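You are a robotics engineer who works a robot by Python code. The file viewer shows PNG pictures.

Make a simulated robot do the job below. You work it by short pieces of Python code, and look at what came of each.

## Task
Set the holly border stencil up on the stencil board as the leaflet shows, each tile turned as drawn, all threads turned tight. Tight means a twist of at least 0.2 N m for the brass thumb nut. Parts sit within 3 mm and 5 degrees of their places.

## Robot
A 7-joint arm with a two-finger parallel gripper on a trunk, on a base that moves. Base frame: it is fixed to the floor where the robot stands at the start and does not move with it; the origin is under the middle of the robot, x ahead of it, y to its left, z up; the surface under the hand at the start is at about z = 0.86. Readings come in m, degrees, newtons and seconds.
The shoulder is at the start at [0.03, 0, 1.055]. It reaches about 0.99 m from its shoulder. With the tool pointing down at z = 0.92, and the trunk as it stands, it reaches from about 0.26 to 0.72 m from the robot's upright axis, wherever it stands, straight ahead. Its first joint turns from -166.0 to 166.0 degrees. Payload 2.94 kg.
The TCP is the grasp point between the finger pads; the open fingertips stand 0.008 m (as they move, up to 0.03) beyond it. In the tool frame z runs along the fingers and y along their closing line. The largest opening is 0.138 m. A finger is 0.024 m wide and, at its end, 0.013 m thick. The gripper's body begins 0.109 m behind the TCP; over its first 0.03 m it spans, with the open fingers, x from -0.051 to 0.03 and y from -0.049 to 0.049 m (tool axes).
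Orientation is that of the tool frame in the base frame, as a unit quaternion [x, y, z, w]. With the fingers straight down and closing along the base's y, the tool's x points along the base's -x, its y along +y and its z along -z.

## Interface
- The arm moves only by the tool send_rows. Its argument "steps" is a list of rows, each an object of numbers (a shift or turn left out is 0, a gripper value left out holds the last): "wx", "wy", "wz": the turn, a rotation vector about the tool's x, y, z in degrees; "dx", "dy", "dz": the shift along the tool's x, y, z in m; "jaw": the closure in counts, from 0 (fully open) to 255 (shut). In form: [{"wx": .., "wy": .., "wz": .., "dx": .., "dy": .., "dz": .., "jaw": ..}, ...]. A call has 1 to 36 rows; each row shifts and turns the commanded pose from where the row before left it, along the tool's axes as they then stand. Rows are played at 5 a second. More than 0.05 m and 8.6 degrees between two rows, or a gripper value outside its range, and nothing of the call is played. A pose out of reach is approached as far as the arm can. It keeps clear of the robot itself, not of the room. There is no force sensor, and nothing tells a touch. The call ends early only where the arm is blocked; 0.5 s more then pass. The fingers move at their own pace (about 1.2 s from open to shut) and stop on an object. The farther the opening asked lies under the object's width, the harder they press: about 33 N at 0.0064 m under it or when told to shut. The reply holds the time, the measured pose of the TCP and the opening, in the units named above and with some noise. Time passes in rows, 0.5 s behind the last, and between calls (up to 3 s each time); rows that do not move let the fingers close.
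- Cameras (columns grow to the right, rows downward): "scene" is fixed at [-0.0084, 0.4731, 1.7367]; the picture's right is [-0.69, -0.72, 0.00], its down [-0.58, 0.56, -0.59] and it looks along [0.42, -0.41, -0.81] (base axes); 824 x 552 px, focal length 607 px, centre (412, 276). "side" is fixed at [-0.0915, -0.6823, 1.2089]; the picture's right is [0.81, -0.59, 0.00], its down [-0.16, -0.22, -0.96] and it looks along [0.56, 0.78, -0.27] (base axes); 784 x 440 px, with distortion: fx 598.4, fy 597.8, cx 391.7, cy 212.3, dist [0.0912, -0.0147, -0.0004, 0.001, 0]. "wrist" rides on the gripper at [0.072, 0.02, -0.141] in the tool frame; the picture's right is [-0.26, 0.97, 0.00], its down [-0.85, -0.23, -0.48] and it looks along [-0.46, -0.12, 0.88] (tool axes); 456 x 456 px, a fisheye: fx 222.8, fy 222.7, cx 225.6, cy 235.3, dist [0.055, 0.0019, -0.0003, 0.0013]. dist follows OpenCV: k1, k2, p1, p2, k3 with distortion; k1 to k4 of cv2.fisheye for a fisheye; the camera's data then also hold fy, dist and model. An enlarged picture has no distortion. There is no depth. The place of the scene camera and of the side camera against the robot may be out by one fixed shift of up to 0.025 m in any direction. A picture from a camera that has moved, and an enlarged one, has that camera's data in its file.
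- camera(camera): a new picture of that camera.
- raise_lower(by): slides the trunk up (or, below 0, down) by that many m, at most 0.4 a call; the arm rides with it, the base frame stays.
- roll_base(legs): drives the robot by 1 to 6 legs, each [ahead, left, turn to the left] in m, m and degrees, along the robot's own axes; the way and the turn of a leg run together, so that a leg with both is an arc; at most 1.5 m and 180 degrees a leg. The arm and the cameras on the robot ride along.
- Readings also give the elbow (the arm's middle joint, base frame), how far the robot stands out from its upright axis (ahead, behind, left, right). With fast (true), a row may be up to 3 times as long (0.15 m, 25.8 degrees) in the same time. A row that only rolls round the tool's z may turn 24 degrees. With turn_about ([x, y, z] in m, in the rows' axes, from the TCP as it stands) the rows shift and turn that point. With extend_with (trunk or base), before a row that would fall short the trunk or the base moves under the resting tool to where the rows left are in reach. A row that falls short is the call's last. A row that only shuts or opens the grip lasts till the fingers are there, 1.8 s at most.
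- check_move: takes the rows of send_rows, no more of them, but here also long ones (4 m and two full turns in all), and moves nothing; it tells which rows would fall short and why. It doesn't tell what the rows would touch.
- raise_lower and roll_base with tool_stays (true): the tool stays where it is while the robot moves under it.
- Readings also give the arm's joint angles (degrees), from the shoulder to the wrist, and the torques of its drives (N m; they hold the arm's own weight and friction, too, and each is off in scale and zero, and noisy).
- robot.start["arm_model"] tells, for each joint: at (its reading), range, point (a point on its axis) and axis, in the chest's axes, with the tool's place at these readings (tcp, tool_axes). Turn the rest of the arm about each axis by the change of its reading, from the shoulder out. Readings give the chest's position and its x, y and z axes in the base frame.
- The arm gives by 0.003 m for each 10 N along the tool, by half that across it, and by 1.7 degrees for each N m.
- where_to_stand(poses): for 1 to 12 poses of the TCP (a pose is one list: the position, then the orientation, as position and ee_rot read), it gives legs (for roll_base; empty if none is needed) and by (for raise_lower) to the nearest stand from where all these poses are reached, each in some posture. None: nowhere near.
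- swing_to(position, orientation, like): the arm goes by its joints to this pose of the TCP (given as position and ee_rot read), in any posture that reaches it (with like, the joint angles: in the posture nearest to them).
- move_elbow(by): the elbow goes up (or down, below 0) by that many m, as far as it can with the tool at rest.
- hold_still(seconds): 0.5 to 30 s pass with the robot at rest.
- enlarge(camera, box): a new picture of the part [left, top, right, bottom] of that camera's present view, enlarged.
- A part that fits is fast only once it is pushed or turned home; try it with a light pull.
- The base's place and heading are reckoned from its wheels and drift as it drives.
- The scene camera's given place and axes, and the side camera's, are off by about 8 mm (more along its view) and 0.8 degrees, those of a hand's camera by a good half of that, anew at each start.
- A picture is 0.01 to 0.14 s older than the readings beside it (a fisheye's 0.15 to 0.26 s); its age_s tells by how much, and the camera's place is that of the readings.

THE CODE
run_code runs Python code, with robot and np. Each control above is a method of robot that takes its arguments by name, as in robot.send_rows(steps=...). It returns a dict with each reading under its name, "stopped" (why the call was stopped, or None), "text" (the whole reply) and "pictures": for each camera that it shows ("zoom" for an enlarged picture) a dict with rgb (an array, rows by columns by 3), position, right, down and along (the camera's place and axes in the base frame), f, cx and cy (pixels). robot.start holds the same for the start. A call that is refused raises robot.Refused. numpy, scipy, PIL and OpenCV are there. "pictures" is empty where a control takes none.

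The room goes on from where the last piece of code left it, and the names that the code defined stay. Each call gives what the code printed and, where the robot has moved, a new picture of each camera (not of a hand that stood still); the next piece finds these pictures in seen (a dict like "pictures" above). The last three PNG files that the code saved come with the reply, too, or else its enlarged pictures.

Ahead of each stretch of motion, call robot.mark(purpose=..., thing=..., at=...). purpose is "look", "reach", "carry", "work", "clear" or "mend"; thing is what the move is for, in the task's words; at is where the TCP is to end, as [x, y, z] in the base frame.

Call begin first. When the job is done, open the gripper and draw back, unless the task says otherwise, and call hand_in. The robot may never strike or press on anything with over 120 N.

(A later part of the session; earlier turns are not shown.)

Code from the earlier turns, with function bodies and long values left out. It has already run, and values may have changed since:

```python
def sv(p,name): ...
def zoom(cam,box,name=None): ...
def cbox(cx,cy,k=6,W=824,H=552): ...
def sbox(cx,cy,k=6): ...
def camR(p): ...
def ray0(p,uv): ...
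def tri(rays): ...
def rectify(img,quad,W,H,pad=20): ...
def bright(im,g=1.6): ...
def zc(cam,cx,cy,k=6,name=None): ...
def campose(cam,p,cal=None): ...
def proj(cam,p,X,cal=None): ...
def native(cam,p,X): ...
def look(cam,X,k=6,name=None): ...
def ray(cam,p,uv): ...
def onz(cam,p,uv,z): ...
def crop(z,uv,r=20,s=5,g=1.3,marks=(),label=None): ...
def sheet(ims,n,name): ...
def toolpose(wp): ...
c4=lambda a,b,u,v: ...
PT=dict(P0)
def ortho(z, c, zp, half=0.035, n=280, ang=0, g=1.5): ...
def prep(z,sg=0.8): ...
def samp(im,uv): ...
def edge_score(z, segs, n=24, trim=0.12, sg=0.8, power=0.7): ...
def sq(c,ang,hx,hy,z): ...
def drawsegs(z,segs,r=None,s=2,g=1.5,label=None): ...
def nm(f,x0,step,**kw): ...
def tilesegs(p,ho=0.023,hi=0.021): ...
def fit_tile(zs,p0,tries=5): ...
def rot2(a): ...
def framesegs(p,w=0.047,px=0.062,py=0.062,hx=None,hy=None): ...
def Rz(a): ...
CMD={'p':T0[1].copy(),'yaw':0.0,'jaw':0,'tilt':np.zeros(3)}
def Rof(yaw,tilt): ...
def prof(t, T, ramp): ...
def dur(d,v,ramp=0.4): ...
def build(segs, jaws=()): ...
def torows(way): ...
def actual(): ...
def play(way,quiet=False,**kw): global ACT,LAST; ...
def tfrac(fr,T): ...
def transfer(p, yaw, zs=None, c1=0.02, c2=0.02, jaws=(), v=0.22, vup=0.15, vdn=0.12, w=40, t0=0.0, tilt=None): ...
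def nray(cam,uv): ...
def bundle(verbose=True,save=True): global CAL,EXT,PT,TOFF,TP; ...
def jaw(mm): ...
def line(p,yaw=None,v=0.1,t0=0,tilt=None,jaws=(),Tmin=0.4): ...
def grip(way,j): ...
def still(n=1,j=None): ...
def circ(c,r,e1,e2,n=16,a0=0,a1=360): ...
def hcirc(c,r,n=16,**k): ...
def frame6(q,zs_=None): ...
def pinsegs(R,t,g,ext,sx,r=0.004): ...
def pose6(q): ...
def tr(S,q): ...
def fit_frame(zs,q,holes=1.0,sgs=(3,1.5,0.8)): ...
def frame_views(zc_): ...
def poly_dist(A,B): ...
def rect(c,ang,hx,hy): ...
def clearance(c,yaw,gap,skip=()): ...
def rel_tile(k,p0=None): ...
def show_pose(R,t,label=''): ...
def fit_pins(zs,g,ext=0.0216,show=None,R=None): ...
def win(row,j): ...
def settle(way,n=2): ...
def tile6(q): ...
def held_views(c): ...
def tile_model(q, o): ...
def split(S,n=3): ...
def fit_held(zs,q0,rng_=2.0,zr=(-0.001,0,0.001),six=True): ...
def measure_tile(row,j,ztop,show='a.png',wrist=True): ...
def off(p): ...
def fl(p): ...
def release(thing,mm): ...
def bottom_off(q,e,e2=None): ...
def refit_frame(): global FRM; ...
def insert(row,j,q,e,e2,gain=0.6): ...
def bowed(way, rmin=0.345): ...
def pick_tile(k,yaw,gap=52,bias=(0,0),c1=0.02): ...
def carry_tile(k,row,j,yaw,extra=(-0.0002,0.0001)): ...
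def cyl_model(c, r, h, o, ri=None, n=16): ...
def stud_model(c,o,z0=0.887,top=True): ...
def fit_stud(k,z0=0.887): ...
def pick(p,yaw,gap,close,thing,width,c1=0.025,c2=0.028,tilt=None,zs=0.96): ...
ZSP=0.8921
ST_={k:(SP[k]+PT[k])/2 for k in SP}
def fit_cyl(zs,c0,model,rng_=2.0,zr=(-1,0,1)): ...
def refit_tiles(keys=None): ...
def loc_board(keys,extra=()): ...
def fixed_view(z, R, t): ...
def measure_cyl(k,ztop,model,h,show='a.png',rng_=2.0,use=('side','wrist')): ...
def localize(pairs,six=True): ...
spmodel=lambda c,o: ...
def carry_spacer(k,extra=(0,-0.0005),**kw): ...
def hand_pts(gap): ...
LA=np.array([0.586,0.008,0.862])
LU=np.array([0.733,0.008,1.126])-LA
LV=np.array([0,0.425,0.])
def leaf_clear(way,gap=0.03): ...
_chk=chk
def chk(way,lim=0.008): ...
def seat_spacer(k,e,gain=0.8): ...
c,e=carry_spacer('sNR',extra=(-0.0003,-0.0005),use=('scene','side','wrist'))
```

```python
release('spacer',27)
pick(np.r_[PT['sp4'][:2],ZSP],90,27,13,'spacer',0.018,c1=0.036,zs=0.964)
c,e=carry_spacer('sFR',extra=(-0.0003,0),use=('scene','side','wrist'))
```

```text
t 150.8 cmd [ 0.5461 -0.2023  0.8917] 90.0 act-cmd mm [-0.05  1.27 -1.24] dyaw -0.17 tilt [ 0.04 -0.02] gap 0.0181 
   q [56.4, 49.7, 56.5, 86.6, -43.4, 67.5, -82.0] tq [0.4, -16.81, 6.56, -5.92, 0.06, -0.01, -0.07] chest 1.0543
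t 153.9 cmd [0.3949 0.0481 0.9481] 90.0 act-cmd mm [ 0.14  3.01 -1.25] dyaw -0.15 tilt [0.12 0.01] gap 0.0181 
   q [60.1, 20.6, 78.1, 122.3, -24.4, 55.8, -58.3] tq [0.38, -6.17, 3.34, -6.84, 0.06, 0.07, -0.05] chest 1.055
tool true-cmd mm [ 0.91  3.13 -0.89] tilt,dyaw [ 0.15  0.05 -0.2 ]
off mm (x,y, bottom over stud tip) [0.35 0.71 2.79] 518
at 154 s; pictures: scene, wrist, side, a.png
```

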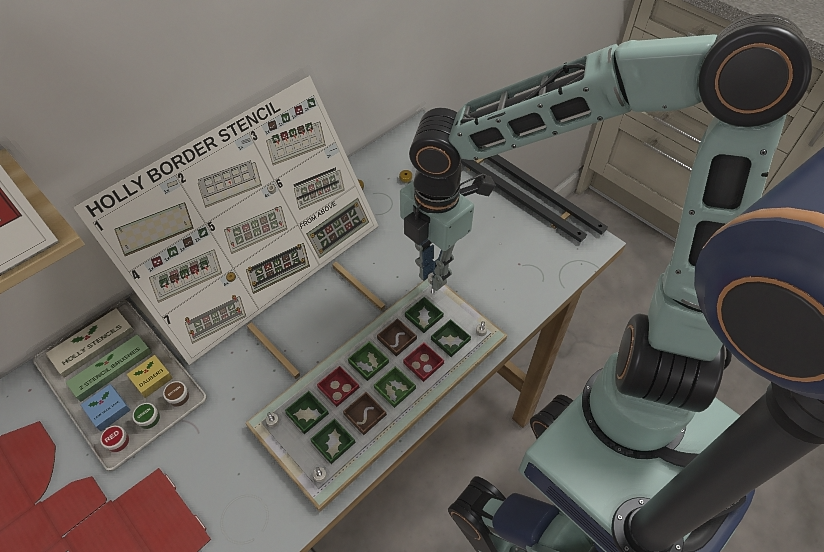

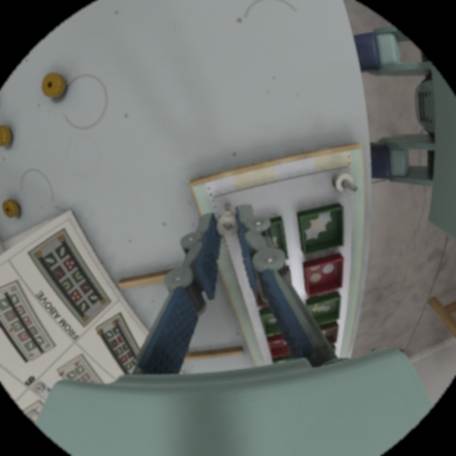

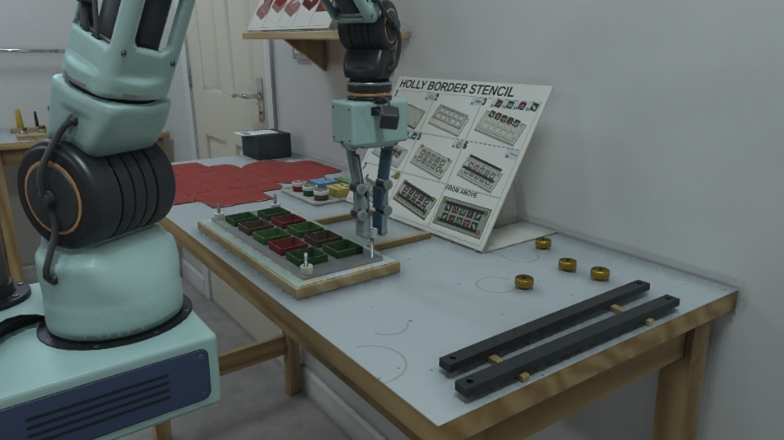

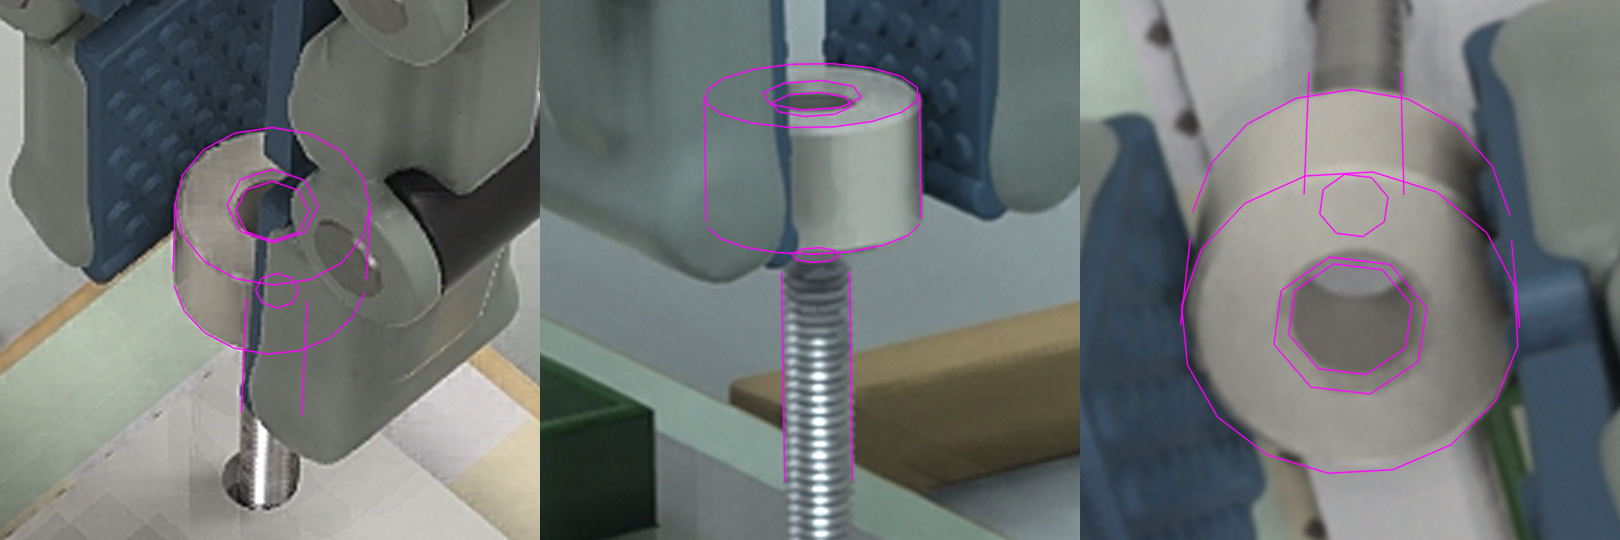

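```python
seat_spacer('sFR',e-[0,0,0.3],gain=0.7)
def bar_model(q,o,hw=0.009,hl=0.182,h=0.010,rh=0.0038):
    # bar along its own x
    R,t=pose6(q); ol=R.T@(o-t); S=[split(sq([0,0],0,hl,hw,0)[[0,2]],10),sq([0,0],0,hl,hw,0)[[1,3]]]
    for s_ in(-1,1): S.append(hcirc([s_*0.17,0,0],rh,8))
    sy=np.sign(ol[1]); S.append(split(np.array([[[-hl,sy*hw,-h],[hl,sy*hw,-h]]]),10))
    if abs(ol[0])>hl+0.02:
        sx=np.sign(ol[0]); S.append(np.array([[[sx*hl,-hw,-h],[sx*hl,hw,-h]],[[sx*hl,-sy*hw,0],[sx*hl,-sy*hw,-h]]]))
    return np.concatenate(S)
def bar_views(q):
    E=tr(np.array([[-0.15,0,0],[0.15,0,0]]),q); return [look(c,p,6) for c in('scene','side') for p in E]
def fit_bar(zs,q0,dims=False,coarse=True):
    q=np.array(q0,float); O=[campose(z['cam'],z)[1] for z in zs]; M=[bar_model(q,o,**BD) for o in O]
    f=lambda q,sg:sum(edge_score(z,tr(m,q),n=5,trim=0.15,sg=sg,power=0.6) for z,m in zip(zs,M))
    for sg in((4,2,0.9) if coarse else (0.9,)):
        q5,sc=nm(lambda u:f(np.r_[u[:4],*(Rz(u[3])[:2,1]*u[4])],sg),np.r_[q[:4],q[4:6]@Rz(q[3])[:2,1]],[0.0006,0.0006,0.0006,0.15,0.15],maxfev=250)
        q=np.r_[q5[:4],Rz(q5[3])[:2,1]*q5[4]]
    return q,sc
BD={}; BAR={}; ims=[]
for k in('bar1','bar2'):
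    a,b=PT[k+'n'],PT[k+'f']; q0=np.r_[(a+b)/2,np.degrees(np.arctan2(*(b-a)[[1,0]])),0,0]; zs=bar_views(q0)
    if k=='bar1':
        O=[campose(z['cam'],z)[1] for z in zs]
        d,sc=nm(lambda d:sum(edge_score(z,tr(bar_model(q0,o,*d),q0),n=5,sg=1.2) for z,o in zip(zs,O)),[0.009,0.181,0.010,0.0038],[0.0004,0.001,0.0004,0.0002]); print('dims',d)
        BD=dict(hw=d[0],hl=d[1],h=d[2],rh=d[3])
    BAR[k],sc=fit_bar(zs,q0,coarse=False); print(k,BAR[k],sc)
    for z,sg_ in zip(zs,(-1,1,-1,1)):
        m=bar_model(BAR[k],campose(z['cam'],z)[1],**BD); m=m[np.all(m[:,:,0]*sg_>0.14,axis=1)]; ims.append(drawsegs(z,tr(m,BAR[k]),r=100,s=2,g=2))
sheet(ims,4,'a.png')
```

```text
t 155.8 cmd [0.3947 0.0476 0.9152] 90.0 act-cmd mm [-0.91  2.15 -0.92] dyaw -0.04 tilt [0.08 0.04] gap 0.0181 
   q [54.2, 23.5, 72.0, 124.7, -28.9, 51.3, -54.7] tq [0.66, -7.76, 3.89, -6.02, 0.08, -0.09, -0.03] chest 1.055
dims [0.0087 0.182  0.0097 0.0039]
bar1 [ 0.4722 -0.2394  0.8781  1.0345  0.0001 -0.0062] 604.8968505859375
bar2 [ 0.4561 -0.2859  0.8781 -0.0998  0.      0.0075] 563.667236328125
at 156 s; pictures: scene, wrist, side, b.png, a.png
```

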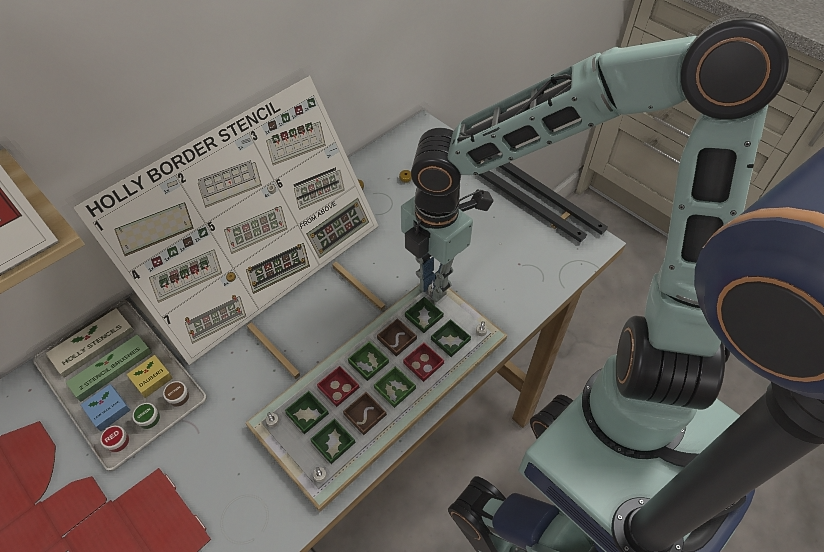

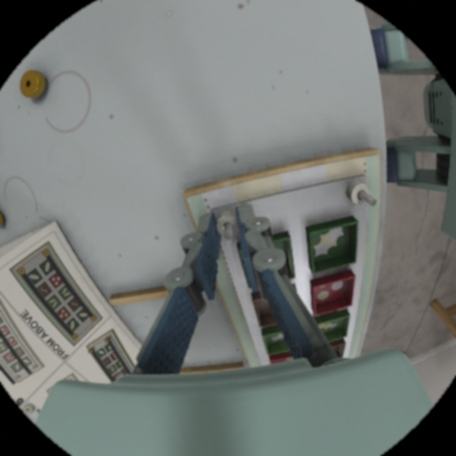

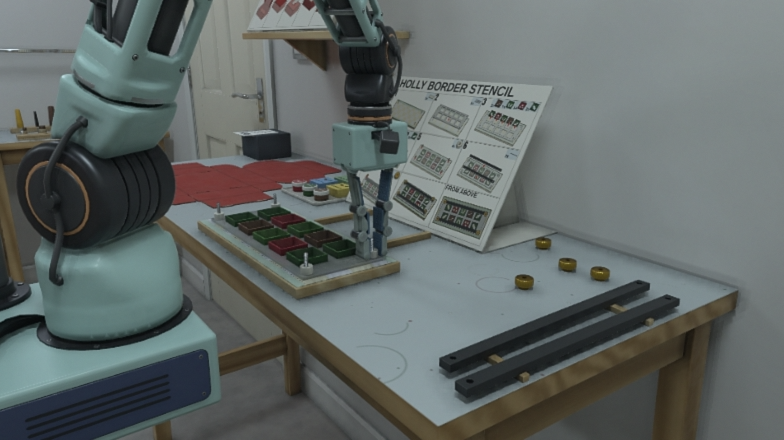

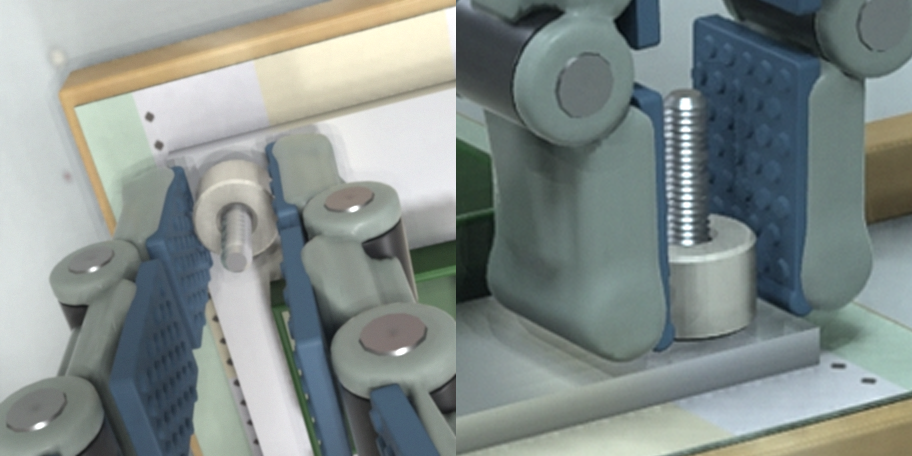

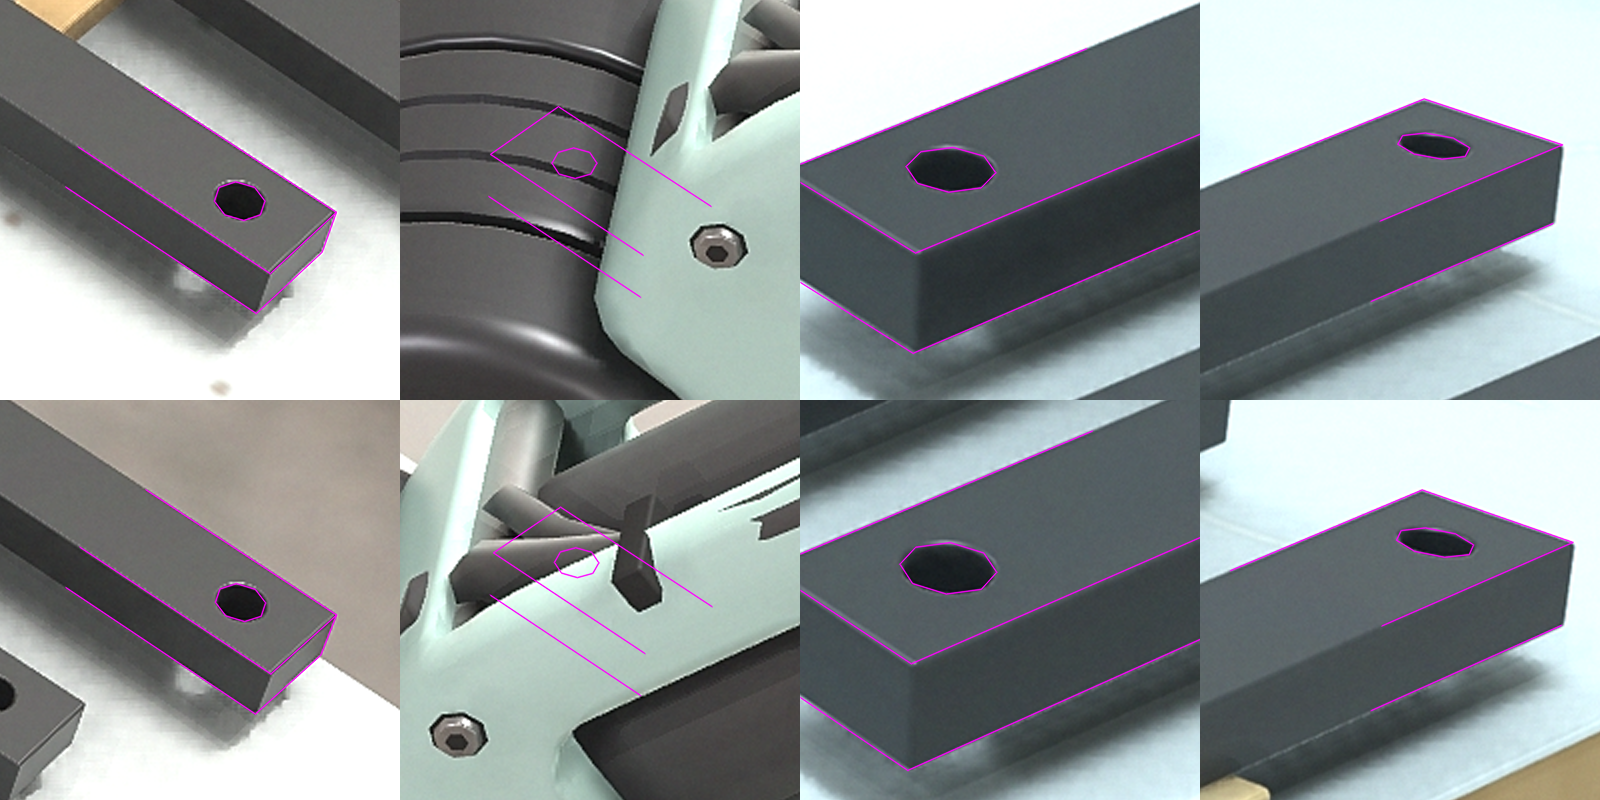

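```python
ZB=0.8958
release('spacer',27)
b=BAR['bar1']
pick(np.r_[b[:2]+[0.0003,-0.0005],ZB],b[3],28,0,'clamp bar',0.018,c1=0.036,zs=0.964)
def bar_clear(way):
    H=np.array([(x,y,z) for x in np.linspace(-0.182,0.182,15) for y in(-0.009,0.009) for z in(0.018,0.028)]); best=1; low=1; rmin=1
    prev=(CMD['p'],CMD['yaw'])
    for P,Y,TL,J in way:
        for f in np.linspace(0,1,6):
            X=H@Rof(prev[1]+f*(Y-prev[1]),np.zeros(3)).T+prev[0]+f*(P-prev[0])
            u=np.clip((X-LA)@LU/(LU@LU),0,1); v=np.clip((X-LA)@LV/(LV@LV),0,1)
            best=min(best,np.linalg.norm(X-LA-u[:,None]*LU-v[:,None]*LV,axis=1).min()); rmin=min(rmin,np.linalg.norm(X[:,:2],axis=1).min())
        prev=(P,Y)
    return best,rmin
def bar_way(a,b_,bow=0.0):
    m=(ST_[a]+ST_[b_])/2; v=ST_[b_]-ST_[a]; yaw=np.degrees(np.arctan2(v[1],v[0])); p=np.r_[m[:2],0.9153+0.005+0.0275]
    way=transfer(p-off(p)-[0,0.0005,0],yaw,zs=0.972,c1=0.04,c2=0.018,v=0.17,vup=0.12,vdn=0.06,w=34)
    a0=CMD['p'][:2]; b0=way[-1][0][:2]; u=[(w[0][:2]-a0)@(b0-a0)/((b0-a0)@(b0-a0)) for w in way]
    return [(w[0]+[bow*4*x*(1-x),0,0],)+tuple(w[1:]) for w,x in zip(way,u)],m
way,m=bar_way('sFR','sFL',-0.02); print(len(way),bar_clear(way)); chk(way)
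print(np.array([list(w[0])+[w[1]] for w in way]))
```

```text
t 161.0 cmd [ 0.4713 -0.2415  0.8954] 1.03 act-cmd mm [-1.24  2.71 -1.37] dyaw 0.09 tilt [ 0.16 -0.22] gap 0.018 
   q [60.0, 35.5, 42.7, 99.1, -27.9, 56.6, -8.0] tq [0.11, -14.49, 4.15, -6.83, 0.05, 0.08, -0.07] chest 1.0547
21 (np.float64(0.03872463670515679), np.float64(0.31082646940681374))
[[ 0.4713 -0.2415  0.8998  1.0345]
 [ 0.4713 -0.2415  0.9194  1.0345]
 [ 0.4712 -0.2413  0.9434  1.075 ]
 [ 0.4671 -0.2289  0.965   3.4803]
 [ 0.4571 -0.1975  0.972   9.5791]
 [ 0.4472 -0.1639  0.972  16.0876]
 [ 0.4383 -0.1304  0.972  22.596 ]
 [ 0.4302 -0.0968  0.972  29.1045]
 [ 0.4229 -0.0633  0.972  35.6129]
 [ 0.4165 -0.0297  0.972  42.1213]
 [ 0.4109  0.0038  0.972  48.6298]
 [ 0.4062  0.0374  0.972  55.1382]
 [ 0.4024  0.0709  0.972  61.6467]
 [ 0.3994  0.1045  0.972  68.1551]
 [ 0.3973  0.138   0.972  74.6636]
 [ 0.396   0.1716  0.972  81.172 ]
 [ 0.3956  0.2034  0.972  87.3551]
 [ 0.3956  0.217   0.9686 89.9948]
 [ 0.3956  0.2174  0.9578 90.0591]
 [ 0.3956  0.2174  0.9489 90.0591]
 [ 0.3956  0.2174  0.9474 90.0591]]
at 161 s; pictures: scene, wrist, side
```

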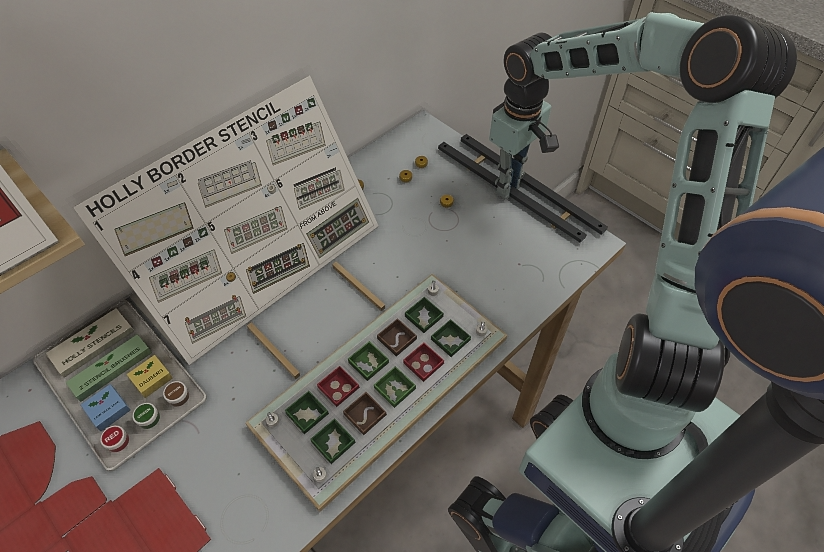

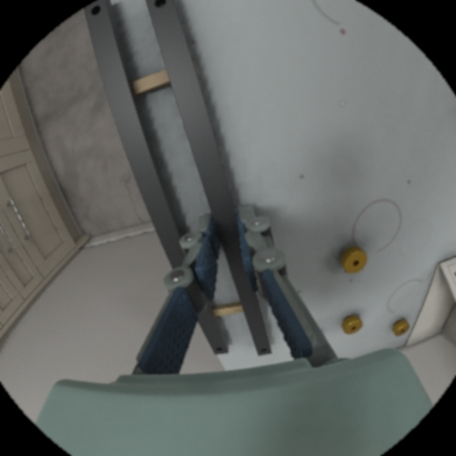

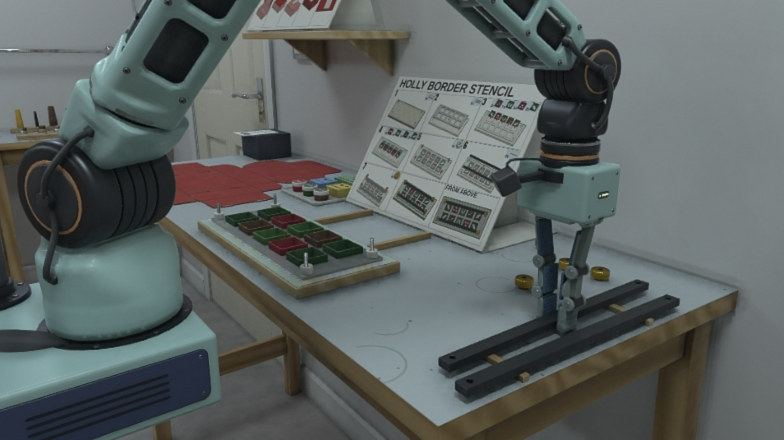

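```python
robot.mark(purpose='carry',thing='clamp bar',at=fl([m[0],m[1],0.923]))
play(settle(way,3))
def measure_bar(a,b_,zb,show='a.png'):
    m=(ST_[a]+ST_[b_])/2; q0=np.array([m[0],m[1],zb+0.01,90.05,0,0]); zs=bar_views(q0)
    q,sc=fit_bar(zs,q0); E=[(tr(np.array([s_*0.17,0,-0.0098]),q)-ST_[k])*1000 for s_,k in((-1,a),(1,b_))]
    print(q,round(sc),'\n right hole',np.round(E[0],2),'left hole',np.round(E[1],2)); ims=[]
    for z,sg_,k in zip(zs,(-1,1,-1,1),(a,b_,a,b_)):
        mm=bar_model(q,campose(z['cam'],z)[1],**BD); mm=mm[np.all(mm[:,:,0]*sg_>0.14,axis=1)]
        ims.append(drawsegs(z,np.concatenate([tr(mm,q),hcirc(ST_[k],0.002,8)]),r=100,s=2,g=2))
    sheet(ims,4,show); return q,E
qb,E=measure_bar('sFR','sFL',0.920)
```

```text
t 165.9 cmd [0.3956 0.2174 0.9474] 90.06 act-cmd mm [ 0.1  1.9 -2. ] dyaw -0.19 tilt [ 0.05 -0.11] gap 0.018 
   q [23.3, 28.9, 68.1, 111.6, -31.0, 60.5, -31.3] tq [0.61, -9.87, 4.74, -6.86, 0.09, 0.0, -0.08] chest 1.0544
[ 0.3962  0.2196  0.9301 89.8673 -0.0177  0.    ] 731 
 right hole [0.32 0.15 5.23] left hole [1.46 0.67 5.12]
at 166 s; pictures: scene, wrist, side, a.png
```

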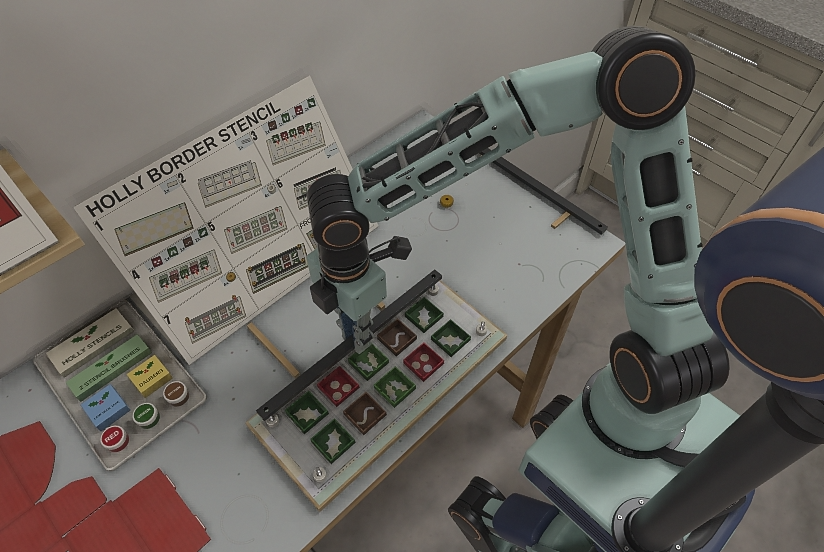

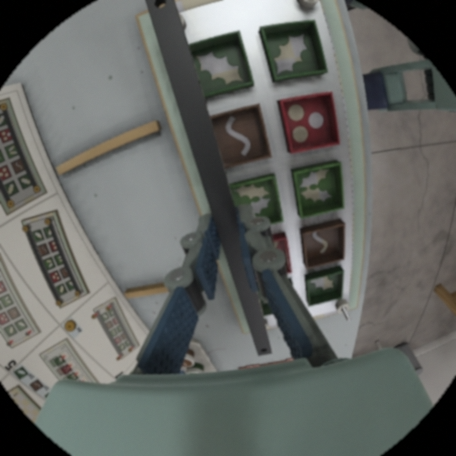

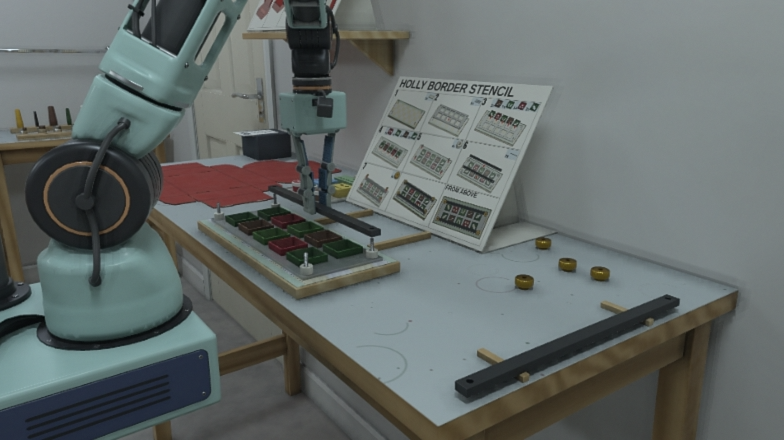

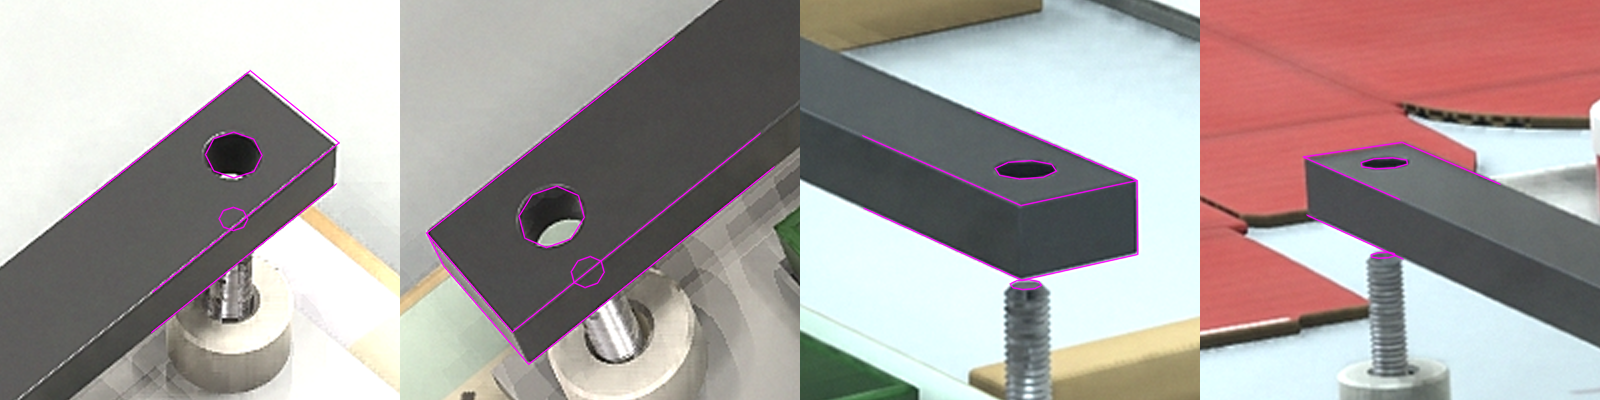

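```python
def bar_trim(E,gain=0.8,depth=4.0):
    mean=(E[0]+E[1])/2; dyaw=np.degrees((E[1][0]-E[0][0])/340)
    return build([(np.r_[-gain*mean[:2]*1e-3,0],gain*dyaw,0,0.4),([0,0,-(mean[2]+depth)*1e-3],0,0.15,1.0)])
play(settle(bar_trim(E),1))
qb,E=measure_bar('sFR','sFL',0.9112)
```

```text
t 167.4 cmd [0.3949 0.2171 0.9382] 90.21 act-cmd mm [-0.25  1.15 -0.56] dyaw -0.0 tilt [ 0.01 -0.14] gap 0.018 
   q [22.6, 29.5, 67.3, 112.4, -31.9, 59.4, -31.0] tq [-0.01, -9.78, 4.58, -6.85, -0.02, -0.04, -0.11] chest 1.0544
[ 0.3955  0.2195  0.9214 90.2325 -0.0453 -0.0002] 679 
 right hole [ 0.79  0.07 -3.41] left hole [-0.24  0.59 -3.67]
at 167 s; pictures: scene, wrist, side, a.png
```

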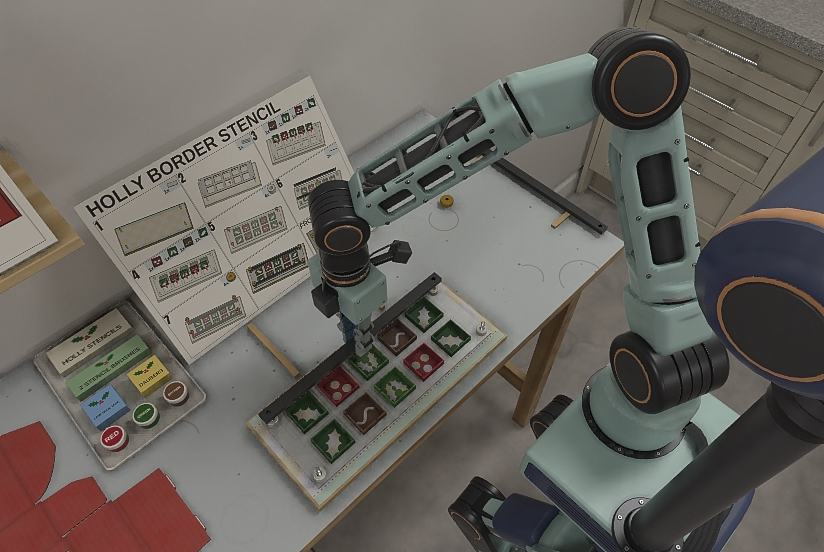

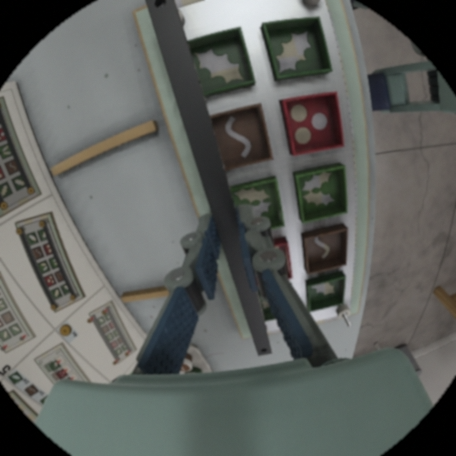

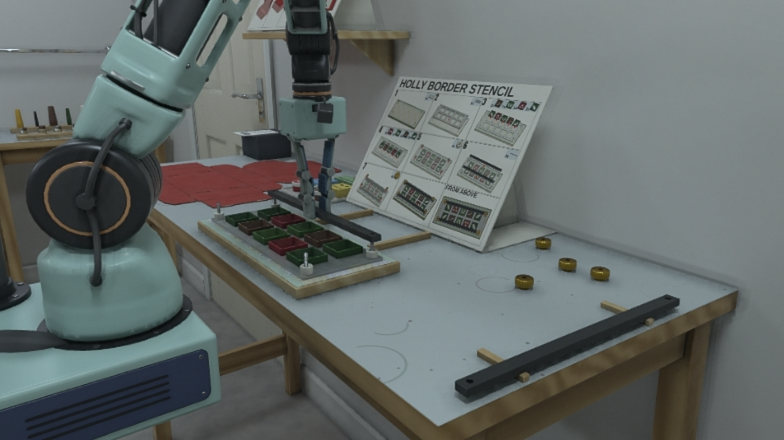

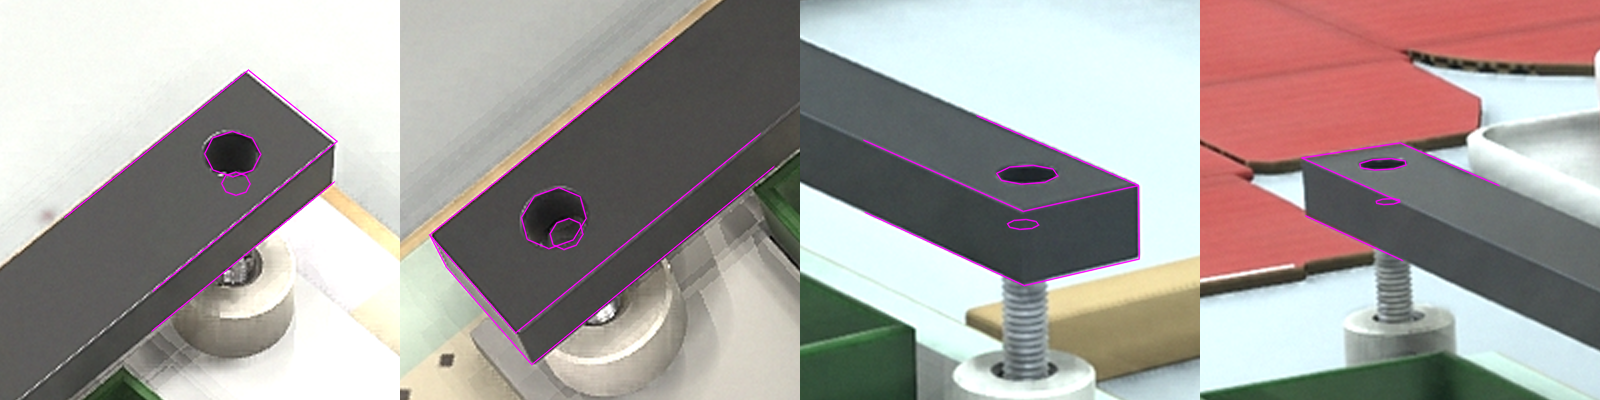

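```python
play(settle(line(CMD['p']+[-0.0002,-0.0003,-0.0165],CMD['yaw']-0.12,v=0.04),1))
qb,E=measure_bar('sFR','sFL',0.8956,'b.png')
if max(E[0][2],E[1][2])<-18.9:
    release('clamp bar',27)
    b=BAR['bar2']
    pick(np.r_[b[:2]+[0.0003,-0.0005],ZB],b[3],28,0,'clamp bar',0.018,c1=0.03,zs=0.964)
    way,m=bar_way('sNR','sNL',0.0); print(len(way),bar_clear(way)); chk(way)
```

```text
t 168.7 cmd [0.3947 0.2168 0.9217] 90.09 act-cmd mm [-0.02  2.85 -0.28] dyaw 0.19 tilt [ 0.08 -0.11] gap 0.018 
   q [21.1, 30.7, 65.5, 113.4, -33.5, 57.5, -29.8] tq [0.61, -10.03, 4.6, -6.2, -0.02, -0.03, -0.12] chest 1.0544
[ 0.3953  0.2199  0.9057 90.3081  0.0127  0.0001] 556 
 right hole [  0.76   0.44 -19.27] left hole [ -0.72   0.96 -19.19]
t 174.0 cmd [ 0.455  -0.2879  0.8954] -0.1 act-cmd mm [-0.95  1.58  0.09] dyaw -0.02 tilt [ 0.28 -0.15] gap 0.0181 
   q [63.0, 36.3, 40.0, 96.4, -26.5, 57.2, -13.8] tq [0.44, -15.59, 4.29, -6.62, 0.12, -0.11, -0.07] chest 1.0543
23 (np.float64(0.07383525137787905), np.float64(0.25888949495679153))
at 174 s; pictures: scene, wrist, side, b.png
```

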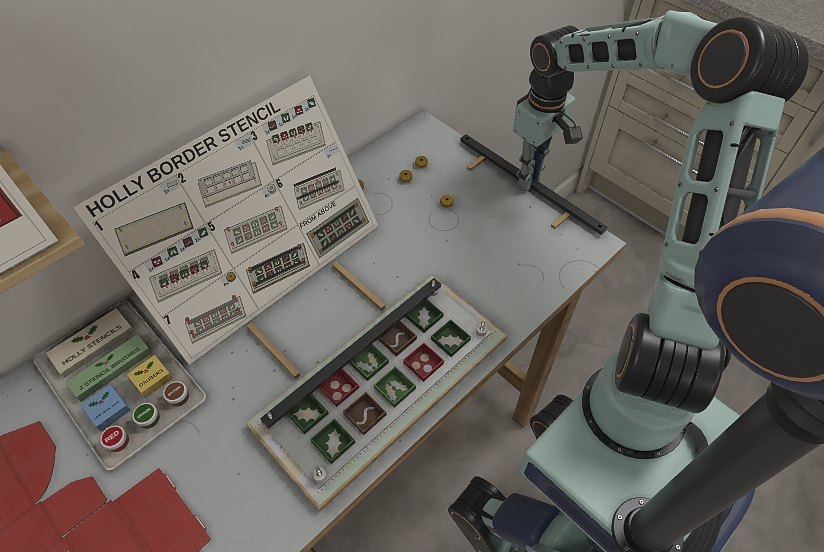

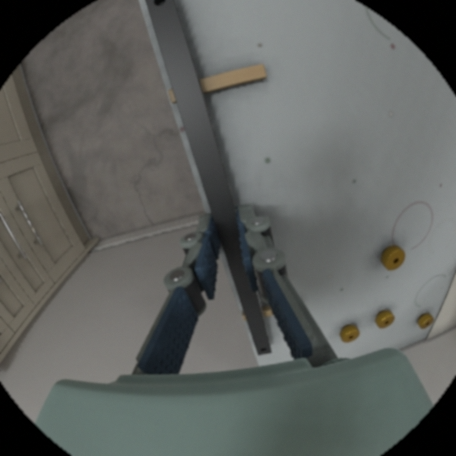

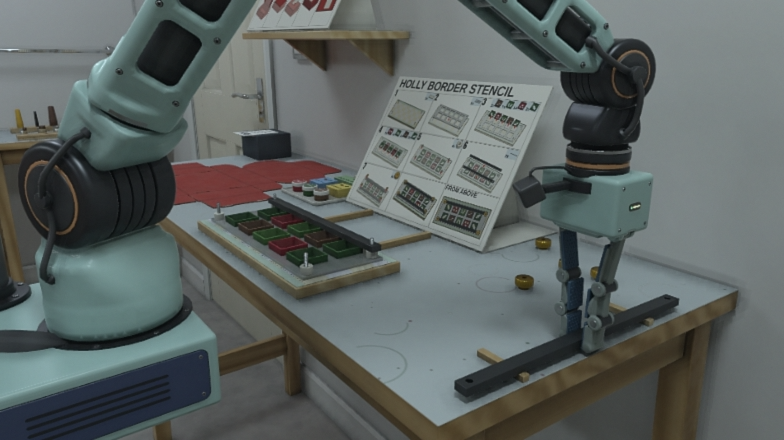

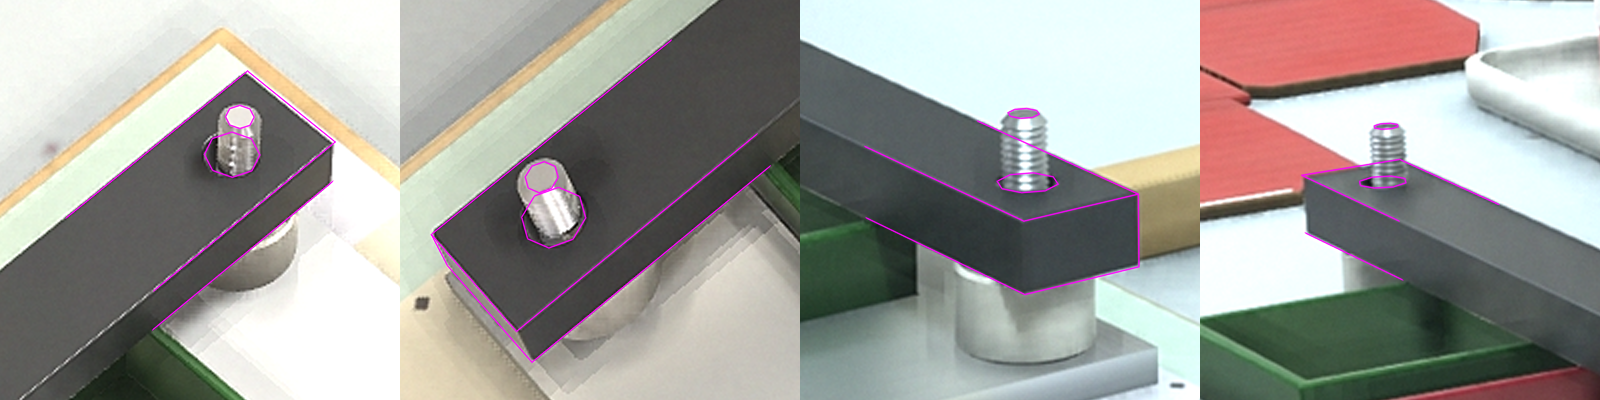

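```python
way,m=bar_way('sNR','sNL',0.02); print(bar_clear(way)); chk(way)
robot.mark(purpose='carry',thing='clamp bar',at=fl([m[0],m[1],0.923]))
play(settle(way,2))
qb,E=measure_bar('sNR','sNL',0.920)
```

```text
(np.float64(0.058583149371304606), np.float64(0.27051134639925967))
t 179.6 cmd [0.2838 0.2176 0.9474] 90.04 act-cmd mm [0.61 4.08 0.46] dyaw -0.02 tilt [ 0.03 -0.36] gap 0.0181 
   q [39.7, 12.3, 86.9, 128.1, -16.0, 52.0, -32.9] tq [0.06, -2.57, 1.88, -7.35, 0.02, 0.08, -0.03] chest 1.0549
[ 0.2849  0.2187  0.9306 90.072  -0.0679 -0.0001] 523 
 right hole [ 1.5  -0.54  5.91] left hole [ 1.32 -0.09  5.5 ]
at 180 s; pictures: scene, wrist, side, a.png
```

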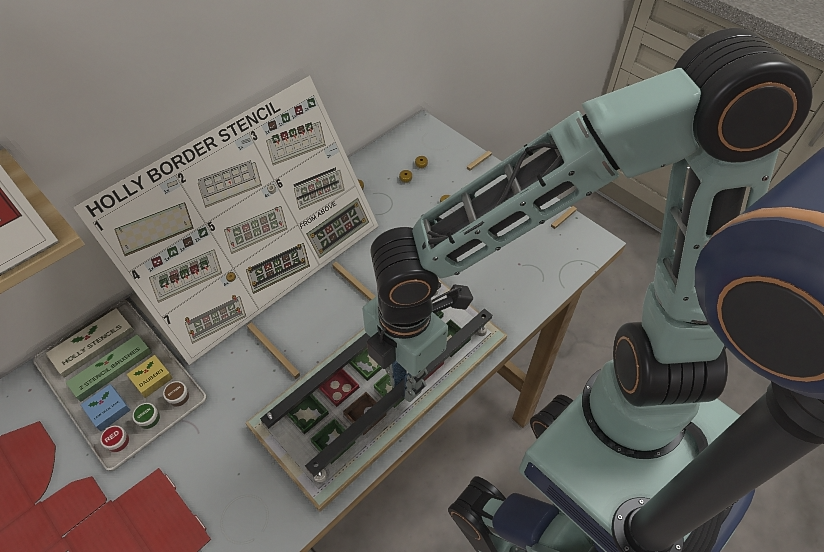

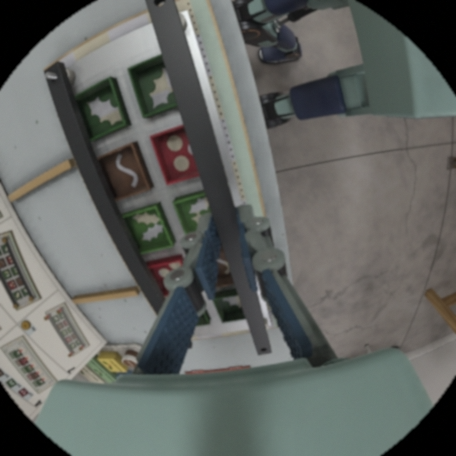

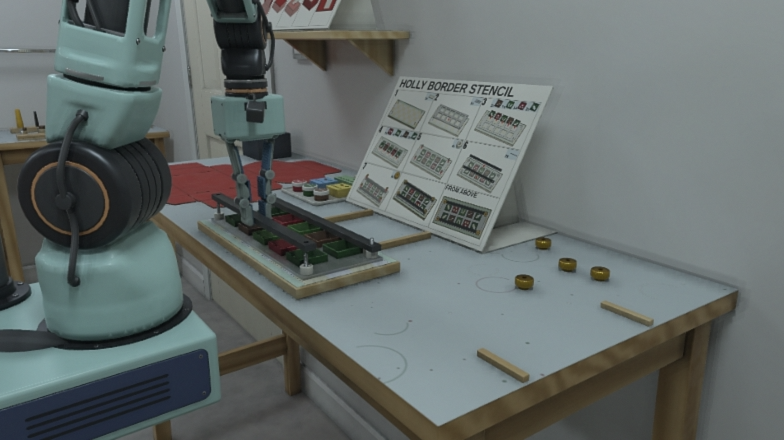

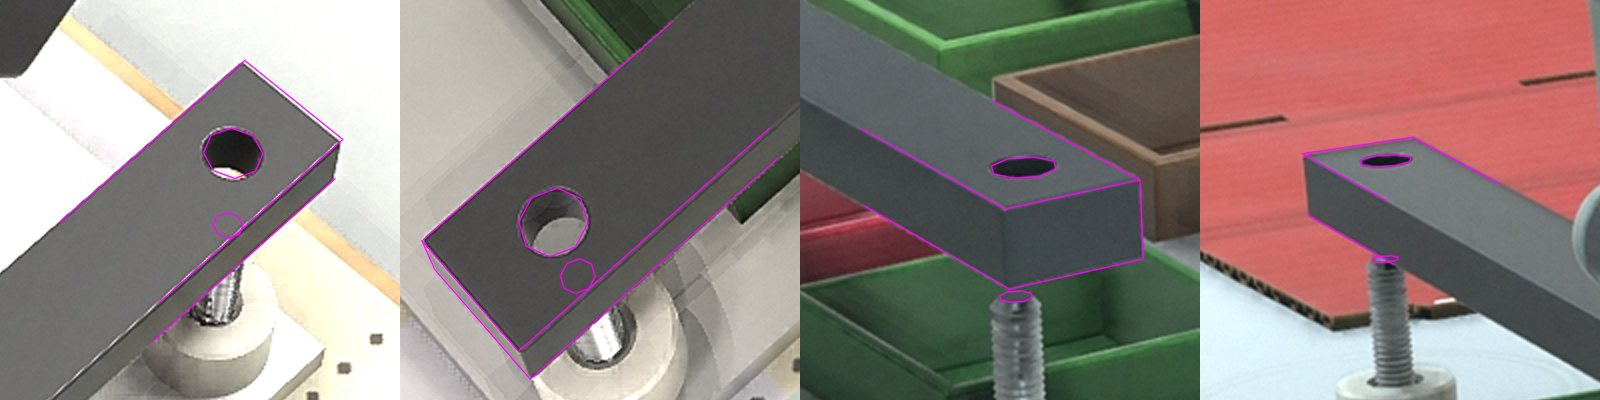

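```python
play(settle(bar_trim(E,0.85),1))
qb,E=measure_bar('sNR','sNL',0.9112)
if max(E[0][2],E[1][2])<-2.6 and abs(E[0][2]-E[1][2])<1.2:
    mean=(E[0]+E[1])/2
    play(settle(line(CMD['p']+[-0.5e-3*mean[0],-0.5e-3*mean[1],-(19.5+mean[2]+0.4)*1e-3],v=0.04),1))
    qb,E=measure_bar('sNR','sNL',0.8956,'b.png')
```

```text
t 181.1 cmd [0.2827 0.2179 0.9377] 90.02 act-cmd mm [-0.26  2.76  0.09] dyaw 0.07 tilt [-0.01 -0.25] gap 0.0181 
   q [35.9, 13.2, 83.5, 129.0, -17.4, 50.6, -31.4] tq [0.78, -3.63, 2.51, -7.01, 0.11, -0.03, -0.1] chest 1.0549
[ 0.2837  0.2193  0.9211 90.0948 -0.1224 -0.0002] 514 
 right hole [ 0.41  0.03 -3.46] left hole [ 0.1   0.48 -4.19]
t 182.4 cmd [0.2825 0.2177 0.9216] 90.02 act-cmd mm [0.26 1.5  0.19] dyaw 0.06 tilt [ 0.01 -0.27] gap 0.0181 
   q [31.0, 15.1, 78.7, 130.2, -20.2, 48.3, -29.0] tq [0.3, -4.23, 2.1, -6.3, -0.05, -0.05, -0.07] chest 1.0549
[ 0.2839  0.2183  0.9057 89.9913 -0.0446  0.    ] 471 
 right hole [  0.24  -0.91 -19.02] left hole [  0.53  -0.47 -19.29]
at 182 s; pictures: scene, wrist, side, a.png, b.png
```

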